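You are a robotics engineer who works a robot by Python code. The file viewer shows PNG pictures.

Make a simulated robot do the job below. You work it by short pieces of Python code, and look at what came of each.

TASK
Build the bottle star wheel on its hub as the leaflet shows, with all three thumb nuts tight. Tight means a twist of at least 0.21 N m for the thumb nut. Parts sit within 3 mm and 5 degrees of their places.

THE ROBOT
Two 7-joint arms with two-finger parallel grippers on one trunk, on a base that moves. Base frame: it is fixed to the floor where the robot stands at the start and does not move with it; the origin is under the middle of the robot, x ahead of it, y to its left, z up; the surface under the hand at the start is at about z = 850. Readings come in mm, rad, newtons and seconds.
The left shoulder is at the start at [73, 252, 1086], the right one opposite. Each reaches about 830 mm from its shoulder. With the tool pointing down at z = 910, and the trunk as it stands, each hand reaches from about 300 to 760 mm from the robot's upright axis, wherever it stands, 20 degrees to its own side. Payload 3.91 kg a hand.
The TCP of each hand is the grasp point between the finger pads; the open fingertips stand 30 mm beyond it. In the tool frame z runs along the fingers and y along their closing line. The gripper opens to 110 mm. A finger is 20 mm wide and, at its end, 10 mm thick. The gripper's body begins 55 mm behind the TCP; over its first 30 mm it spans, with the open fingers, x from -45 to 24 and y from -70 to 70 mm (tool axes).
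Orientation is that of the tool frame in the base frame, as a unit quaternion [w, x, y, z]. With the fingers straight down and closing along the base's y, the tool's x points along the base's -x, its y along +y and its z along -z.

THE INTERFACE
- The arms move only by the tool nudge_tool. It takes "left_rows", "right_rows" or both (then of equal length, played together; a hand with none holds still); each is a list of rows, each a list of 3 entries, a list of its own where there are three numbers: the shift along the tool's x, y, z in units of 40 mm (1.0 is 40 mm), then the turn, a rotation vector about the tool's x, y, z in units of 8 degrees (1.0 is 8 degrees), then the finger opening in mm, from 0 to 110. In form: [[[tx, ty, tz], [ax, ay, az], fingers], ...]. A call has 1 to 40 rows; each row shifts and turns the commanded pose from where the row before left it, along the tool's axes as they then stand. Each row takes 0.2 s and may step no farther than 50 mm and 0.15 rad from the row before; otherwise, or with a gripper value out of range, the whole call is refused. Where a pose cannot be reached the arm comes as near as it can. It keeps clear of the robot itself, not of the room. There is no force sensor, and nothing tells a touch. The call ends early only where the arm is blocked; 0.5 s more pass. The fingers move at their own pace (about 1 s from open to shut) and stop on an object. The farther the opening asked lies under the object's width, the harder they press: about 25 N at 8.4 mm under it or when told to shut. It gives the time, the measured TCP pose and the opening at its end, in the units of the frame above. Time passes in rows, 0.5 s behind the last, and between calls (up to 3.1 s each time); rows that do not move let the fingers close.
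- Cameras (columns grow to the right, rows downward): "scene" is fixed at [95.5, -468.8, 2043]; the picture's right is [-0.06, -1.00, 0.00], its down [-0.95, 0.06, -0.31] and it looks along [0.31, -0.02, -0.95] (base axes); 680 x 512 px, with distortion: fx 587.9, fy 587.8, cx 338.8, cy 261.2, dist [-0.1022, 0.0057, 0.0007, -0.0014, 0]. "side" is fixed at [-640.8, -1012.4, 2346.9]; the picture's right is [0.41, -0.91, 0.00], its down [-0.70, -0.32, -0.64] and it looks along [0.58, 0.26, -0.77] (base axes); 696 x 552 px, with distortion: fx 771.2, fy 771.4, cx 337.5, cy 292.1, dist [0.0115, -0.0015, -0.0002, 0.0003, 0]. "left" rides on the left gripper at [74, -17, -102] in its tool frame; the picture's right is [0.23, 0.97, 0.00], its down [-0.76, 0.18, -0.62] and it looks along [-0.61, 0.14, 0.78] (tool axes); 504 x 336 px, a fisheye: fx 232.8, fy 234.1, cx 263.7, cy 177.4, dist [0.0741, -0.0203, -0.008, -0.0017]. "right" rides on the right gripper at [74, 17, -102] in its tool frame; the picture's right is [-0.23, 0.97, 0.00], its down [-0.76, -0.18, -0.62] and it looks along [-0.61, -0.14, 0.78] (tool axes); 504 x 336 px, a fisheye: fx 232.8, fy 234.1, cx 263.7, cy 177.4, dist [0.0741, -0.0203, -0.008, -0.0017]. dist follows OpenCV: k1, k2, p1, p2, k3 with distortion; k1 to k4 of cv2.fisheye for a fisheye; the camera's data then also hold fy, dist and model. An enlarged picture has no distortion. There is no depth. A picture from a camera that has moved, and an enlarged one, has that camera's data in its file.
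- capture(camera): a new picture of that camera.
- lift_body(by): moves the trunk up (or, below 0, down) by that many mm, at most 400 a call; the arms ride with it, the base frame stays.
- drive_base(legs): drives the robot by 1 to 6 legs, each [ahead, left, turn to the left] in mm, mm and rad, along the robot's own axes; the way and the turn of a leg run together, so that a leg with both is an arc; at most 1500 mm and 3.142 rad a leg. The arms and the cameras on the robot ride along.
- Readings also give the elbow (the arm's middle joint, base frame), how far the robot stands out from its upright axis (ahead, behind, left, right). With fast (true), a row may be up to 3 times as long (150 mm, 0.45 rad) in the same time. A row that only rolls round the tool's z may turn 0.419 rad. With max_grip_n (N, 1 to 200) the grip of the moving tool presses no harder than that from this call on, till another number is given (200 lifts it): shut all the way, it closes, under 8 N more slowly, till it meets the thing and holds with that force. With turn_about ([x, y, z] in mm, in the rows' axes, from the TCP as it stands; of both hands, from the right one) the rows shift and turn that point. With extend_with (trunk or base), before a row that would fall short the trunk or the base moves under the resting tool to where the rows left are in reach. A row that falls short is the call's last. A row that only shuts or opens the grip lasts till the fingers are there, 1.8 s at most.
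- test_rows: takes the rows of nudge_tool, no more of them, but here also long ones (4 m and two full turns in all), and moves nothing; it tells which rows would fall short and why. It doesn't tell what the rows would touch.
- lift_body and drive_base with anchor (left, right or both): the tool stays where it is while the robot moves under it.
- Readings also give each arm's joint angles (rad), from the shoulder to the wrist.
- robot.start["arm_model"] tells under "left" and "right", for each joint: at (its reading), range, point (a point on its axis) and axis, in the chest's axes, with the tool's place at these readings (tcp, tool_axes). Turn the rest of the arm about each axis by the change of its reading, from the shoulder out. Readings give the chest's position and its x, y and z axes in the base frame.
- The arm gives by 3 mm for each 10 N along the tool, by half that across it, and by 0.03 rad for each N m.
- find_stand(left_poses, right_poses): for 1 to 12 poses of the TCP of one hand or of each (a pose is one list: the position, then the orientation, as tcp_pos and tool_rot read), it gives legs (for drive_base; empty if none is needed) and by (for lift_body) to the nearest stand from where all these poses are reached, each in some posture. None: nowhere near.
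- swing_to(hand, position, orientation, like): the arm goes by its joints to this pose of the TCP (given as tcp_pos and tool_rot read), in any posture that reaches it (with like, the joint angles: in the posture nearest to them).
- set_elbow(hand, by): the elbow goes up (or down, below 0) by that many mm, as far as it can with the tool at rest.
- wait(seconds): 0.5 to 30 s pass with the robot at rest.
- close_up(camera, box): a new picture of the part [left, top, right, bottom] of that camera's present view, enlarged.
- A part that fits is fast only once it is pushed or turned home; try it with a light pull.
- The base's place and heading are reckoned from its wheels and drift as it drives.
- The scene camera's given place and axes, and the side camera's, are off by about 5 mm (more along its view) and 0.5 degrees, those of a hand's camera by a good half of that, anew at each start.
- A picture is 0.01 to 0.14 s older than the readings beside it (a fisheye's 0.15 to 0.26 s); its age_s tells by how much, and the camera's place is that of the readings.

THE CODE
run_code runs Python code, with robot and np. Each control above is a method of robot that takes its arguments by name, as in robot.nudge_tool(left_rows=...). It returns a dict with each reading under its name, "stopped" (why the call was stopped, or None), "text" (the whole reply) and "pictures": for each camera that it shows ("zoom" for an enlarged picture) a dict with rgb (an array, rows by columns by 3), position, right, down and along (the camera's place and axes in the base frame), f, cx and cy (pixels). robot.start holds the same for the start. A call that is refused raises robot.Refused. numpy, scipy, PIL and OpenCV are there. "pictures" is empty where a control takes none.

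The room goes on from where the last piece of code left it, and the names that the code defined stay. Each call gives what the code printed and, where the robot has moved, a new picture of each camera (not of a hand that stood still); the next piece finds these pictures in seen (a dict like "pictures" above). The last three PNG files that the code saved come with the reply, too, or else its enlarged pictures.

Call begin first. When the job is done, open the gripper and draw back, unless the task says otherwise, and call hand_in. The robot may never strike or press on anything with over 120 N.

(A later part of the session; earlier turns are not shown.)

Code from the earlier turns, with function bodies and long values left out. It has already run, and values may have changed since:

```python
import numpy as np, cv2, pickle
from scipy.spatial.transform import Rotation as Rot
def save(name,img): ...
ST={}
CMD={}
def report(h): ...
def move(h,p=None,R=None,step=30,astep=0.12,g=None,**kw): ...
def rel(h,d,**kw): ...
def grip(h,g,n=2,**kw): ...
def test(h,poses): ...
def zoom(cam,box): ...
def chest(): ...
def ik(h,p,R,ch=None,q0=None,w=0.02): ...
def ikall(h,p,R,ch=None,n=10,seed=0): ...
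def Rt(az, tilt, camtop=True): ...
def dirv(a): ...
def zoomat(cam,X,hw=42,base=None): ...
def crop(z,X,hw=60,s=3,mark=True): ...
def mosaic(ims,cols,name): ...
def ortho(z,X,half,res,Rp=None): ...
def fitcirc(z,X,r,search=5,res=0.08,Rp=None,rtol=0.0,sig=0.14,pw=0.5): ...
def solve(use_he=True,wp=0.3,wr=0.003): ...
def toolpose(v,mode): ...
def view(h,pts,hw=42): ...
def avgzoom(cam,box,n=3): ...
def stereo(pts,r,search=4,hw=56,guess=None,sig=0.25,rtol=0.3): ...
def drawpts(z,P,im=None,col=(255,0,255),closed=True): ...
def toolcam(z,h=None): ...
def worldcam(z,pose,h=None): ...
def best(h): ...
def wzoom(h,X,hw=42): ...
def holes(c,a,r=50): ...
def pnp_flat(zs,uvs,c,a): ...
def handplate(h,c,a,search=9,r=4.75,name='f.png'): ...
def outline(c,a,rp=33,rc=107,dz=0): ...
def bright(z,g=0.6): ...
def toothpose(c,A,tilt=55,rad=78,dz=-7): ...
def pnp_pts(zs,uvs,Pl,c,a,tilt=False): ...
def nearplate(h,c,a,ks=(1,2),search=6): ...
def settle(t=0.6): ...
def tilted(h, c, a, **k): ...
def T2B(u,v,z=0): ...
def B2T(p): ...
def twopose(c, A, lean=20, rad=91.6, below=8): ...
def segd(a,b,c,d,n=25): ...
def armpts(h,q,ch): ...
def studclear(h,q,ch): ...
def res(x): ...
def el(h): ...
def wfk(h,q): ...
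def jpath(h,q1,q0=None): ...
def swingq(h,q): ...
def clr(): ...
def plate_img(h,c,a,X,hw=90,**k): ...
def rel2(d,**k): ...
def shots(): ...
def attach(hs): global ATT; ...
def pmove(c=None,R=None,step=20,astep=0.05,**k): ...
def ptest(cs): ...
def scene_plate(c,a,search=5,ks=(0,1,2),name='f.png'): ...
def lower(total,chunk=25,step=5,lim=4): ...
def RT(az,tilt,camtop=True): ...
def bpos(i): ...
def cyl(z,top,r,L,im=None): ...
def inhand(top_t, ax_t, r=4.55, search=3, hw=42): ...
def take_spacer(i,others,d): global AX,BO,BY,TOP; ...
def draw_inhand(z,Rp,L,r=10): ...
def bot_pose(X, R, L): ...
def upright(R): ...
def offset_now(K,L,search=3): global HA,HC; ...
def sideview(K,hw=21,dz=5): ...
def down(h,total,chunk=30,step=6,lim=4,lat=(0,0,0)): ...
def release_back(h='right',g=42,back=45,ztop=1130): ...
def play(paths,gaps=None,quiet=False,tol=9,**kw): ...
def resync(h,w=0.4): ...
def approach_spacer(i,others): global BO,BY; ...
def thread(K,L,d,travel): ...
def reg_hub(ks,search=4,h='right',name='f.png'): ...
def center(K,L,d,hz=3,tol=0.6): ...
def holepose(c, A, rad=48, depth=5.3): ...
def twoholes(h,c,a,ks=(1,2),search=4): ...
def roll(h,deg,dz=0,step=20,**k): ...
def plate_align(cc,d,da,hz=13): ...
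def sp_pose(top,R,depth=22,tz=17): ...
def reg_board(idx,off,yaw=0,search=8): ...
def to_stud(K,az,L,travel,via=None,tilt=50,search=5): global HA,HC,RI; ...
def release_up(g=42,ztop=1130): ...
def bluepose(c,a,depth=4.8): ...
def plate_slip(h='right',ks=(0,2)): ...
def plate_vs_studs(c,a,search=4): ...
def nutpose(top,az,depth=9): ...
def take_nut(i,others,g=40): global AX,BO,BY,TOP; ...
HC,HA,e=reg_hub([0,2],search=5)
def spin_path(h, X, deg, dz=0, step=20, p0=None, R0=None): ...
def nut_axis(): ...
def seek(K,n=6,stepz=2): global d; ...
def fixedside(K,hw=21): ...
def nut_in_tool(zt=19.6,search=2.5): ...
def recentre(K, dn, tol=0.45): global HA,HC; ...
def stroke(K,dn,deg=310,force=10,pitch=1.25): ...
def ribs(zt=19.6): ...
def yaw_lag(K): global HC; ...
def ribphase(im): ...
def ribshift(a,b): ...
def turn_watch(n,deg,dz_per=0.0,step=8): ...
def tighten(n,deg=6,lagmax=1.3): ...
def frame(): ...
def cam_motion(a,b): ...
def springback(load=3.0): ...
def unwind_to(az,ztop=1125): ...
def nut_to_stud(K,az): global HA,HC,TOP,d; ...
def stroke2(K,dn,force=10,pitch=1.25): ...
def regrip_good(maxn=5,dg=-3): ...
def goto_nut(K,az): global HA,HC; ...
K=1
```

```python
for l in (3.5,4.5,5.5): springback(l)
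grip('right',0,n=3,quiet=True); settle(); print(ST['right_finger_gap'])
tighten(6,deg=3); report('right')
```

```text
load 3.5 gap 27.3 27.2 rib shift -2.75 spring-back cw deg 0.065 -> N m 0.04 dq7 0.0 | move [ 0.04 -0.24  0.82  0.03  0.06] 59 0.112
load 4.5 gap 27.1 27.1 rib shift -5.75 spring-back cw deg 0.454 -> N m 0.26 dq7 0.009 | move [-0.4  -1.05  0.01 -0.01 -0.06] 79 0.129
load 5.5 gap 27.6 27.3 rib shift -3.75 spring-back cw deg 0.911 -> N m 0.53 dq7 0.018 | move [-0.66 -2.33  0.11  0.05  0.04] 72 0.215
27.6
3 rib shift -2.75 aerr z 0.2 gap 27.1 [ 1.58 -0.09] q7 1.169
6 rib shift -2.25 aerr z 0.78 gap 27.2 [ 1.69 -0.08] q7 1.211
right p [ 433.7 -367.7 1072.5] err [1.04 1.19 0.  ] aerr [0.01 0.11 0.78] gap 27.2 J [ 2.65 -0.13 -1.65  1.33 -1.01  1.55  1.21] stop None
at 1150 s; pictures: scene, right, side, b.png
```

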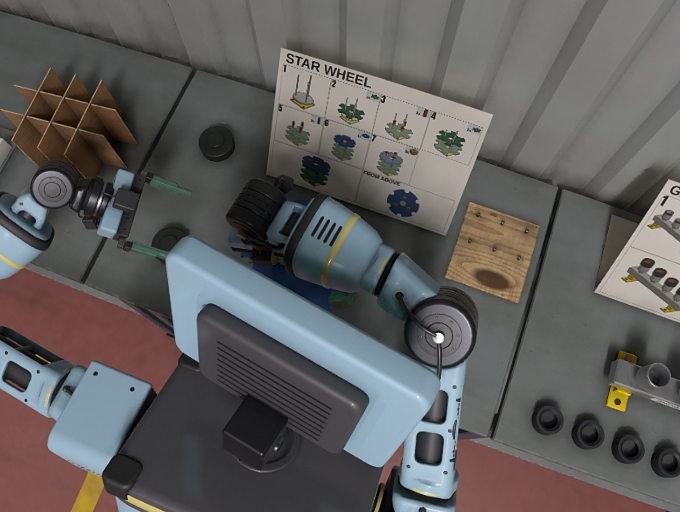

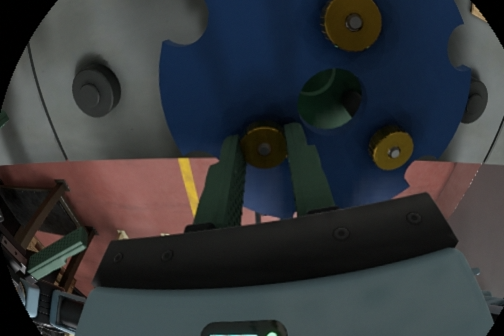

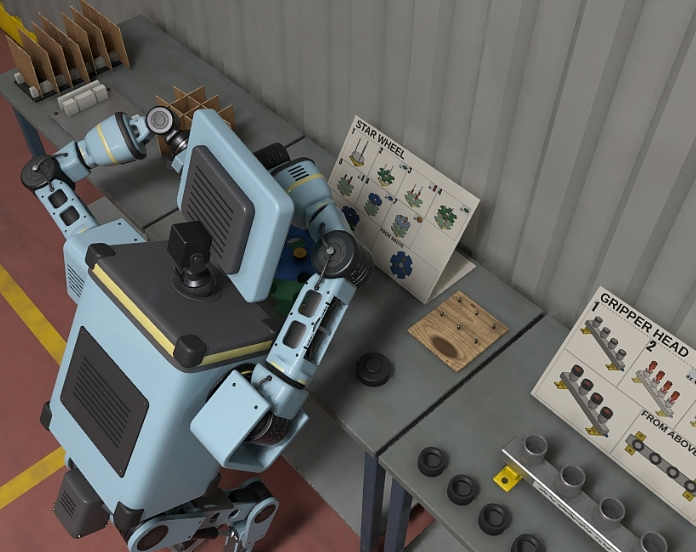

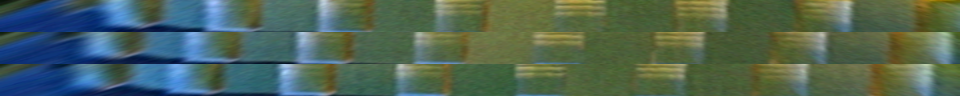

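```python
grip('right',38,n=3,quiet=True); play({'right':spin_path('right',CMD['right'][0],-3)},quiet=True); settle(); resync('right',1.0)
print(recentre(K,-17.6))
for l in (2,3,4): springback(l); print(nut_in_tool()[0])
save('a.png',fixedside(K))
```

```text
[-0.49  1.08  0.68]
load 2 gap 27.1 27.1 rib shift 0.0 spring-back cw deg 0.444 -> N m 0.26 dq7 0.009 | move [-0.41 -1.78  0.02  0.03  0.02] 72 0.155
[ 0.07 -0.22 19.6 ]
load 3 gap 27.2 27.3 rib shift -4.0 spring-back cw deg 0.925 -> N m 0.54 dq7 0.013 | move [-0.69 -1.92  0.52  0.02 -0.05] 83 0.213
[ 0.38 -0.38 19.6 ]
load 4 gap 27.1 27.3 rib shift -5.0 spring-back cw deg 0.402 -> N m 0.23 dq7 0.008 | move [-0.62 -0.46  0.08 -0.02 -0.08] 67 0.141
[ 0.82  0.29 19.6 ]
at 1169 s; pictures: scene, right, side, f.png, a.png
```

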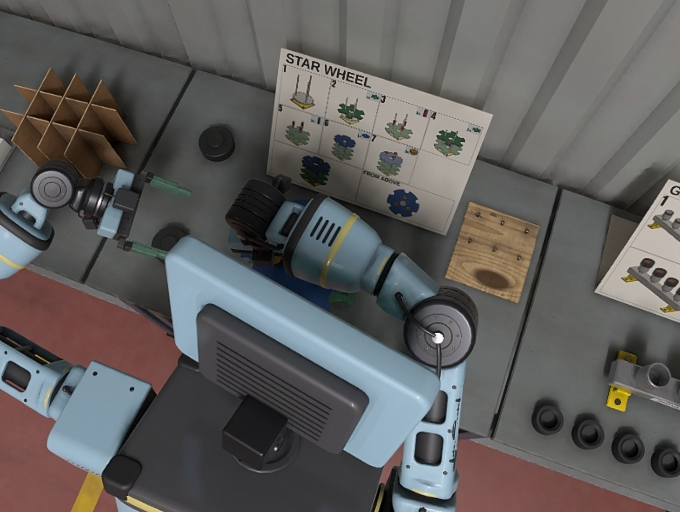

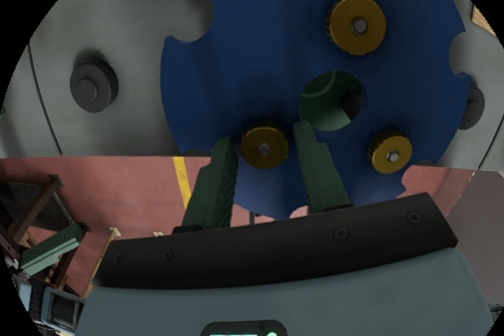

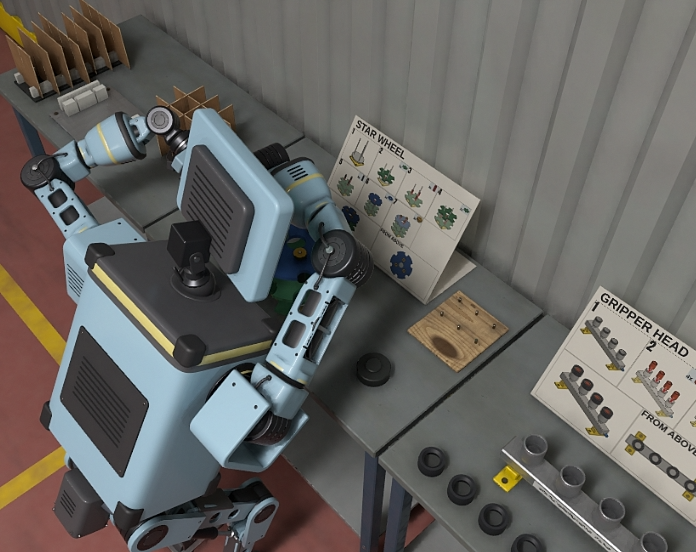

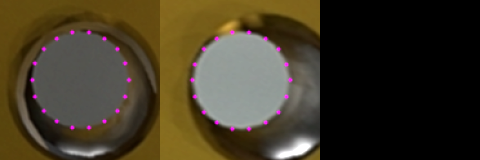

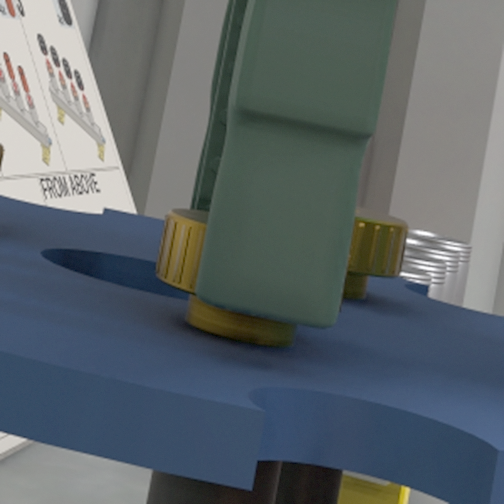

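```python
K=0; goto_nut(K,243); i0=fixedside(K)
if regrip_good(dg=3):
    grip('right',38,n=3,quiet=True)
    for l in (1.5,2.5,3.5,4.5): springback(l)
mosaic([cv2.resize(np.ascontiguousarray(i),(480,480)) for i in [i0,fixedside(K)]],2,'a.png')
```

```text
cur 14.85318211956199 turn -228.14681788043802
right p [ 481.9 -440.1 1104.6] err [-1.59 -0.2   2.2 ] aerr [ 0.14 -0.2   0.32] gap 42.4 J [ 2.43 -0.08 -1.37  1.14 -1.34  1.85 -2.96] stop None
[ 0.54 -0.27 -2.47]
[-0.26  0.86 -0.22]
right p [ 484.2 -439.4 1071.7] err [ 0.56  1.35 -0.19] aerr [ 0.29 -0.14  0.06] gap 42.4 J [ 2.37 -0.07 -1.4   1.2  -1.37  1.8  -2.93] stop None
gap 28.9 T [ 0.33  0.14 19.6 ]
gap 29.0 T [ 0.95  0.29 19.6 ]
gap 29.2 T [ 0.69  0.23 19.6 ]
gap 29.3 T [-0.71  0.24 19.6 ]
gap 29.1 T [ 0.35  0.23 19.6 ]
at 1200 s; pictures: scene, right, side, f.png, a.png
```

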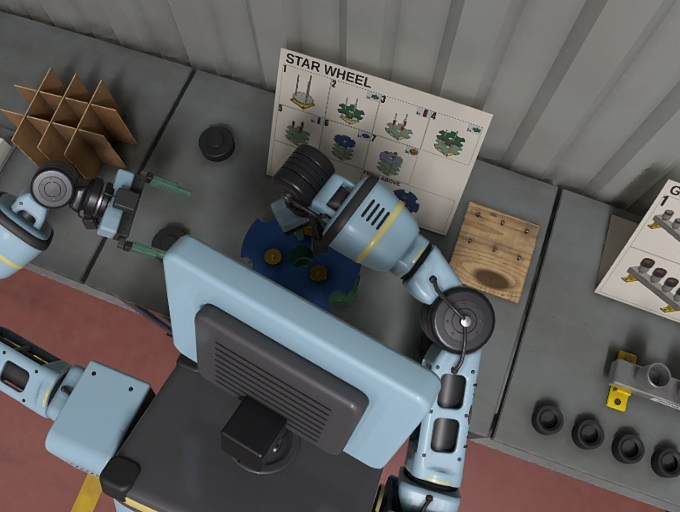

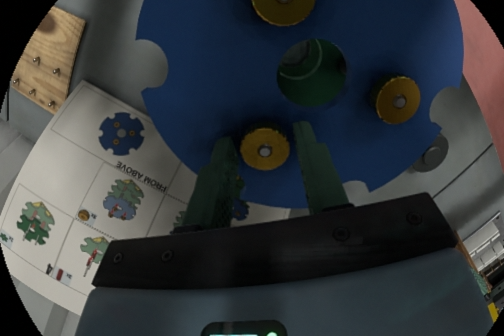

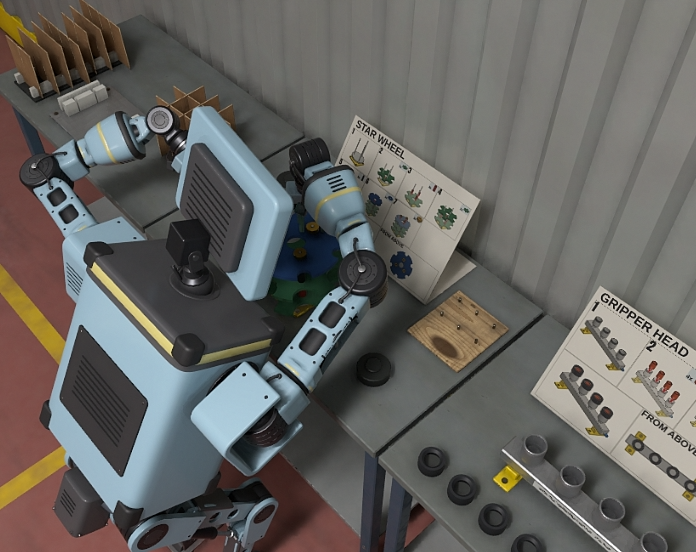

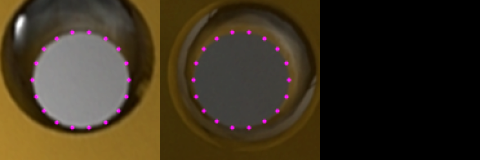

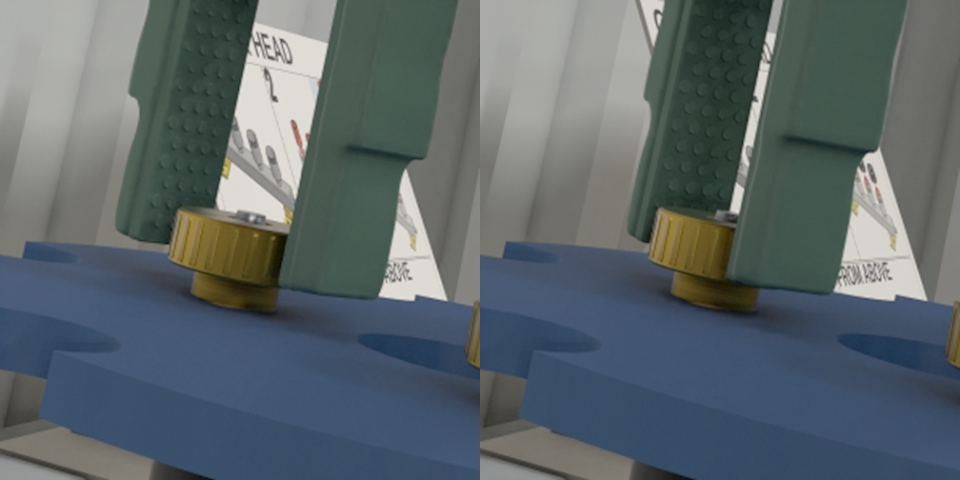

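```python
play({'right':spin_path('right',CMD['right'][0],62,0,step=12)}); settle(); print(nut_in_tool()[0]); i0=fixedside(K)
if regrip_good(dg=-3):
    grip('right',38,n=3,quiet=True)
    for l in (1.5,2.5,3.5,4.5): springback(l)
mosaic([cv2.resize(np.ascontiguousarray(i),(480,480)) for i in [i0,fixedside(K)]],2,'a.png')
```

```text
right p [ 483.1 -438.3 1071.5] err [-0.54  2.45 -0.39] aerr [-0.22 -0.29 -0.27] gap 38.2 J [ 2.42 -0.06 -1.48  1.21 -1.3   1.75 -1.59] stop None
[-0.05  0.21 19.6 ]
gap 26.9 T [ 0.05  0.14 19.6 ]
load 1.5 gap 27.2 27.2 rib shift -0.5 spring-back cw deg 0.955 -> N m 0.56 dq7 0.017 | move [ 0.78  1.05 -0.15 -0.08 -0.06] 65 0.18
load 2.5 gap 27.4 27.3 rib shift -1.75 spring-back cw deg 0.692 -> N m 0.4 dq7 0.013 | move [ 0.64  0.02 -0.09 -0.06 -0.04] 68 0.097
load 3.5 gap 27.4 27.5 rib shift -2.75 spring-back cw deg 0.965 -> N m 0.56 dq7 0.017 | move [ 0.93  0.93 -0.19 -0.06 -0.04] 64 0.14
load 4.5 gap 27.3 27.7 rib shift -3.75 spring-back cw deg 0.465 -> N m 0.27 dq7 0.009 | move [ 0.4  -0.17  0.02 -0.05 -0.03] 64 0.102
at 1224 s; pictures: scene, right, side, a.png
```

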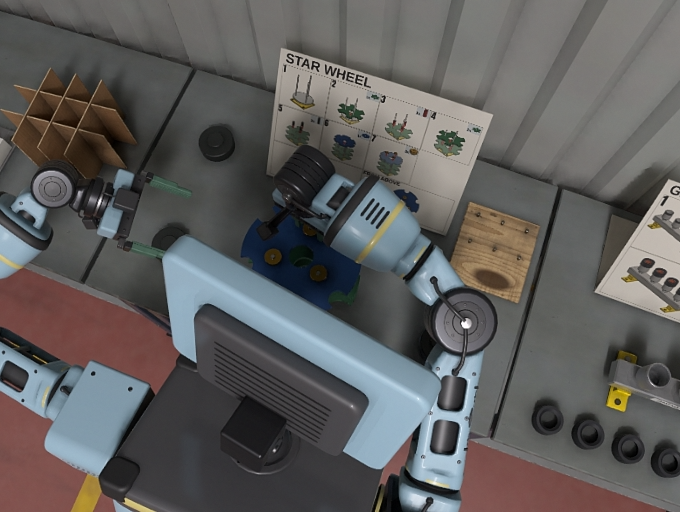

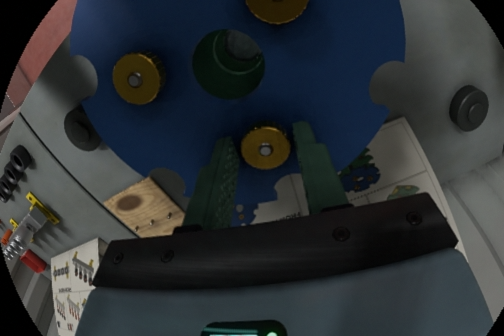

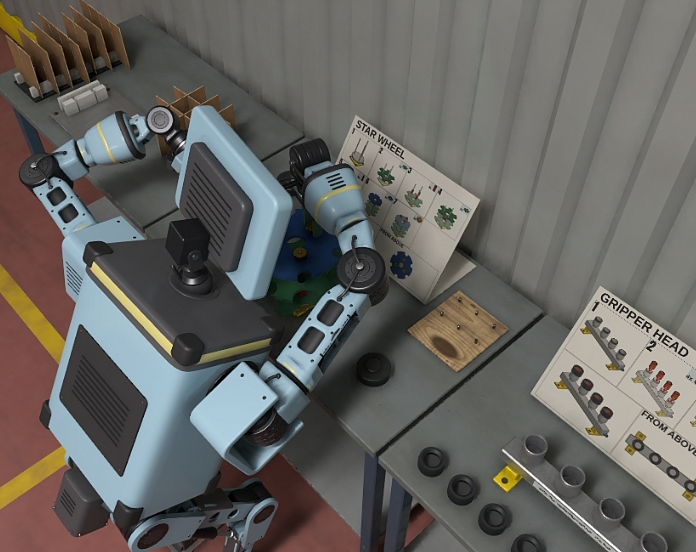

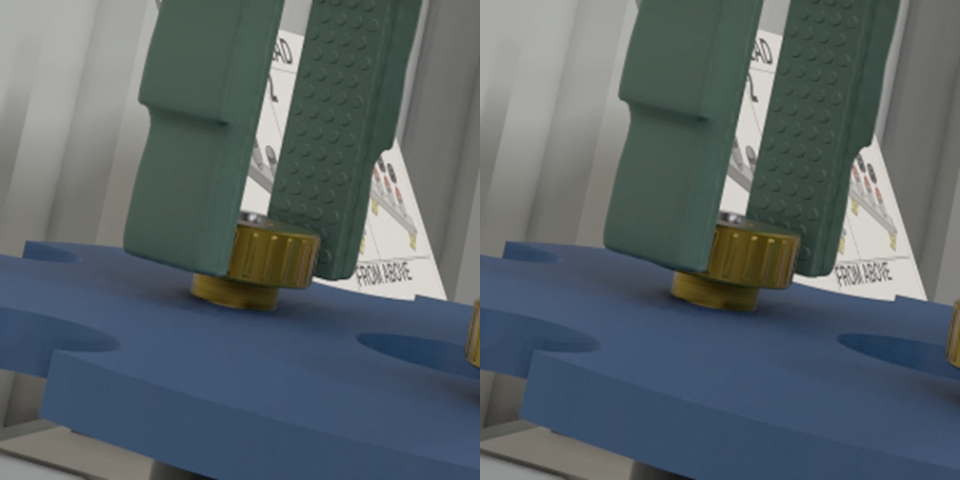

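```python
resync('right',1.0); grip('right',50,n=2,quiet=True)
unwind_to(0)
move('right',T2B(600,-480,1180),RT(0,0),g=110)
settle()
za=zoom('scene',[225,150,385,330]); zb=zoom('scene',[262,40,502,240]); 
save('a.png',bright(za)); save('b.png',bright(zb))
save('c.png',bright(zoom('side',[250,195,370,335])))
```

```text
right p [ 484.6 -439.1 1123.2] err [ 0.4  0.9 -1.8] aerr [-0.15  0.28  0.03] gap 49.8 J [ 2.72 -0.12 -1.77  1.04 -0.91  1.67  1.13] stop None
right p [ 356.5 -678.7 1178.1] err [ 1.23  2.61 -1.9 ] aerr [0.02 0.11 0.15] gap 109.6 J [ 2.86  0.61 -1.78  1.57 -0.95  1.81  0.95] stop None
at 1232 s; pictures: scene, right, side, a.png, b.png, c.png
```

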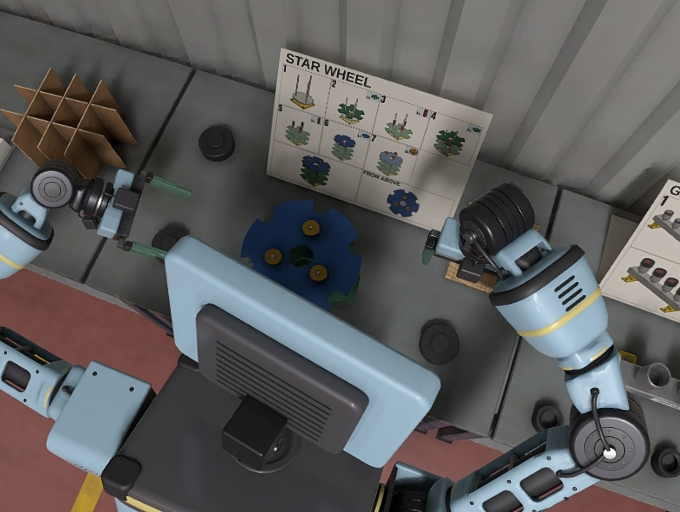

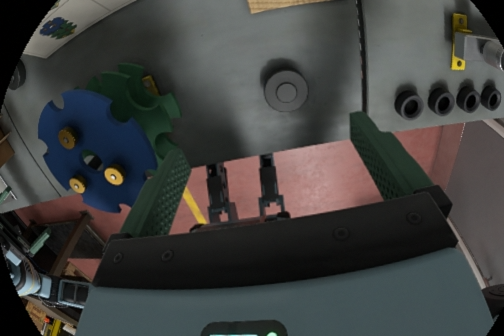

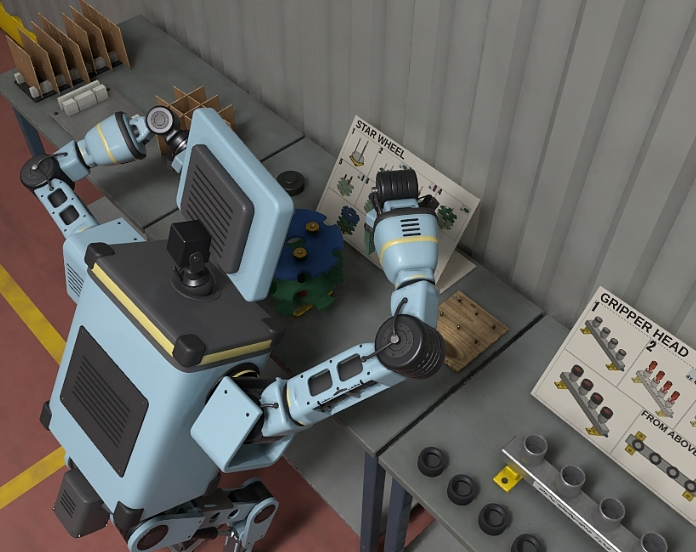

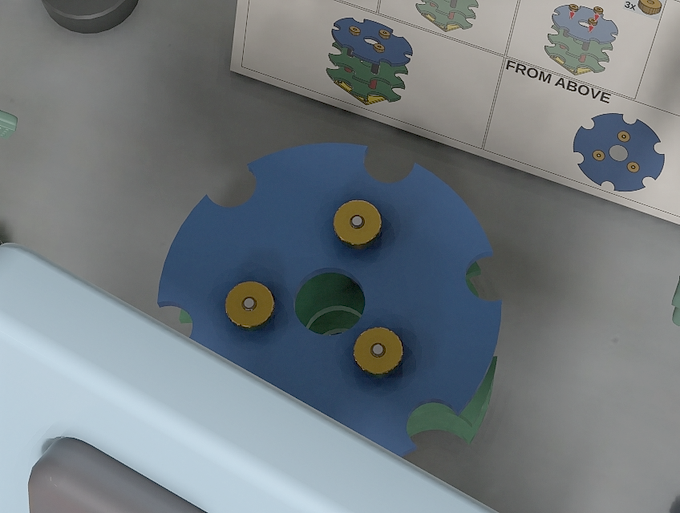

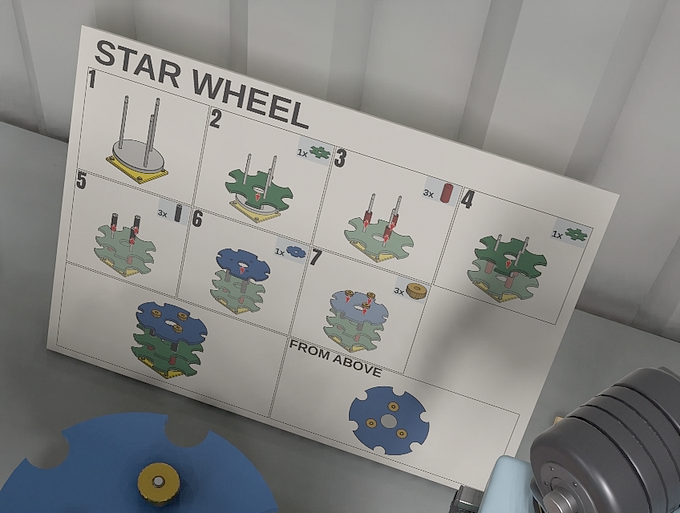

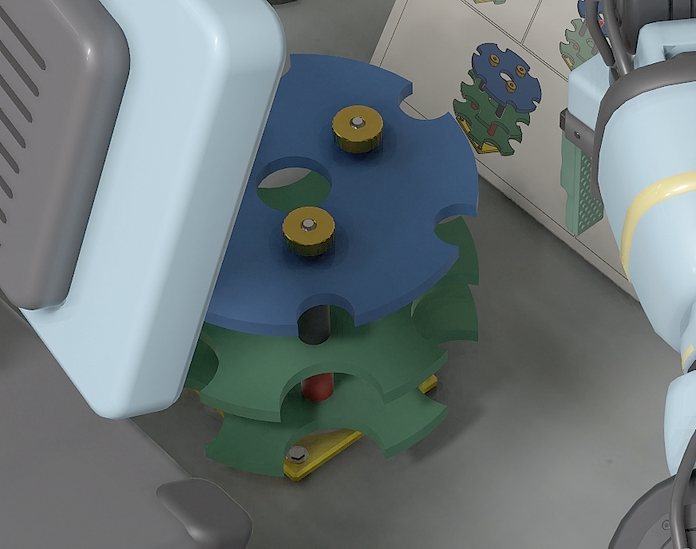

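```python
z=wzoom('left',HC+[0,0,-75],135); save('a.png',cv2.resize(np.ascontiguousarray(bright(z)[::-1,::-1]),(900,900)))
p,R=CMD['left']; tgt=p+T2B(-30,60,0)*[1,1,0]+[0,0,70]
t=test('left',[(tgt,R)])
if 'every' in t['text']: move('left',tgt,R)
settle(2.0); report('left'); report('right')
save('b.png',bright(zoom('scene',[0,40,560,400])))
```

```text
every row is in reach
left p [ 496.4 -119.5 1160.1] err [0.1  0.22 0.5 ] aerr [ 0.09 -0.    0.09] gap 109.8 J [ 1.97  1.63 -0.9   1.87  2.64 -1.47 -0.91] stop None
left p [ 496.3 -119.7 1159.9] err [-0.    0.02  0.3 ] aerr [ 0.21  0.01 -0.01] gap 109.8 J [ 1.97  1.63 -0.9   1.87  2.64 -1.47 -0.91] stop None
right p [ 356.8 -679.8 1177.5] err [ 1.53  1.51 -2.5 ] aerr [-0.09  0.14  0.15] gap 109.6 J [ 2.86  0.61 -1.78  1.57 -0.95  1.81  0.95] stop None
at 1235 s; pictures: scene, left, side, a.png, b.png
```

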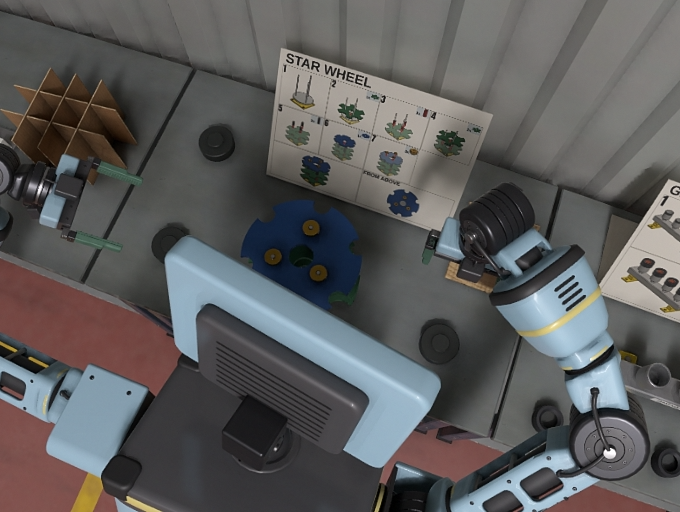

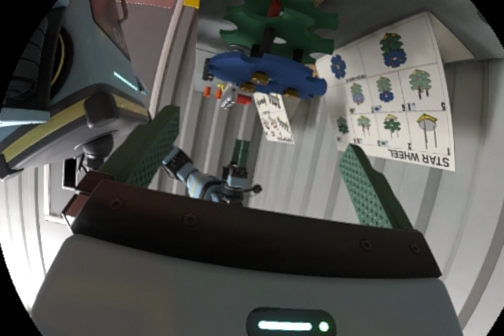

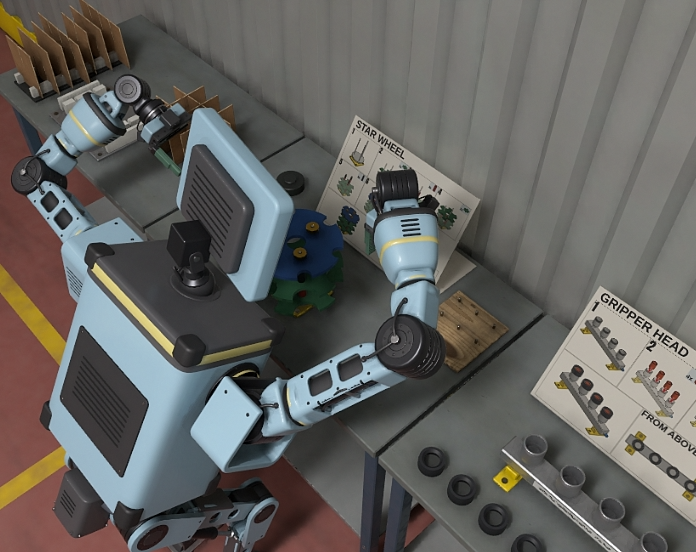

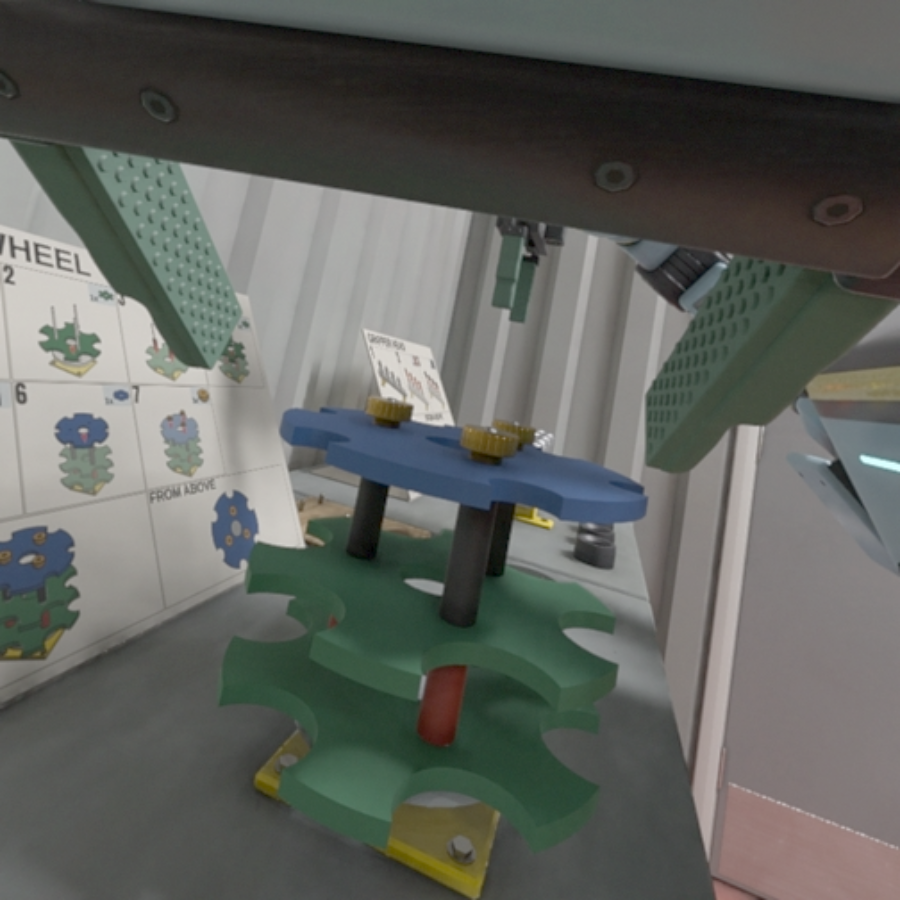

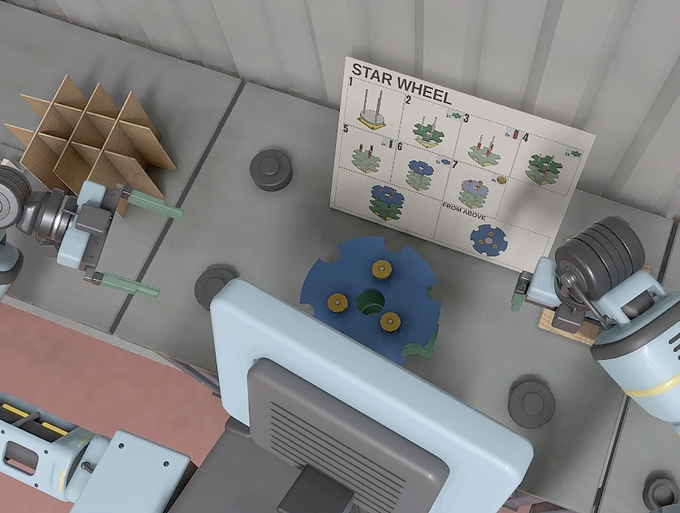

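Request:
hand_in()

```text
Handed in.
```

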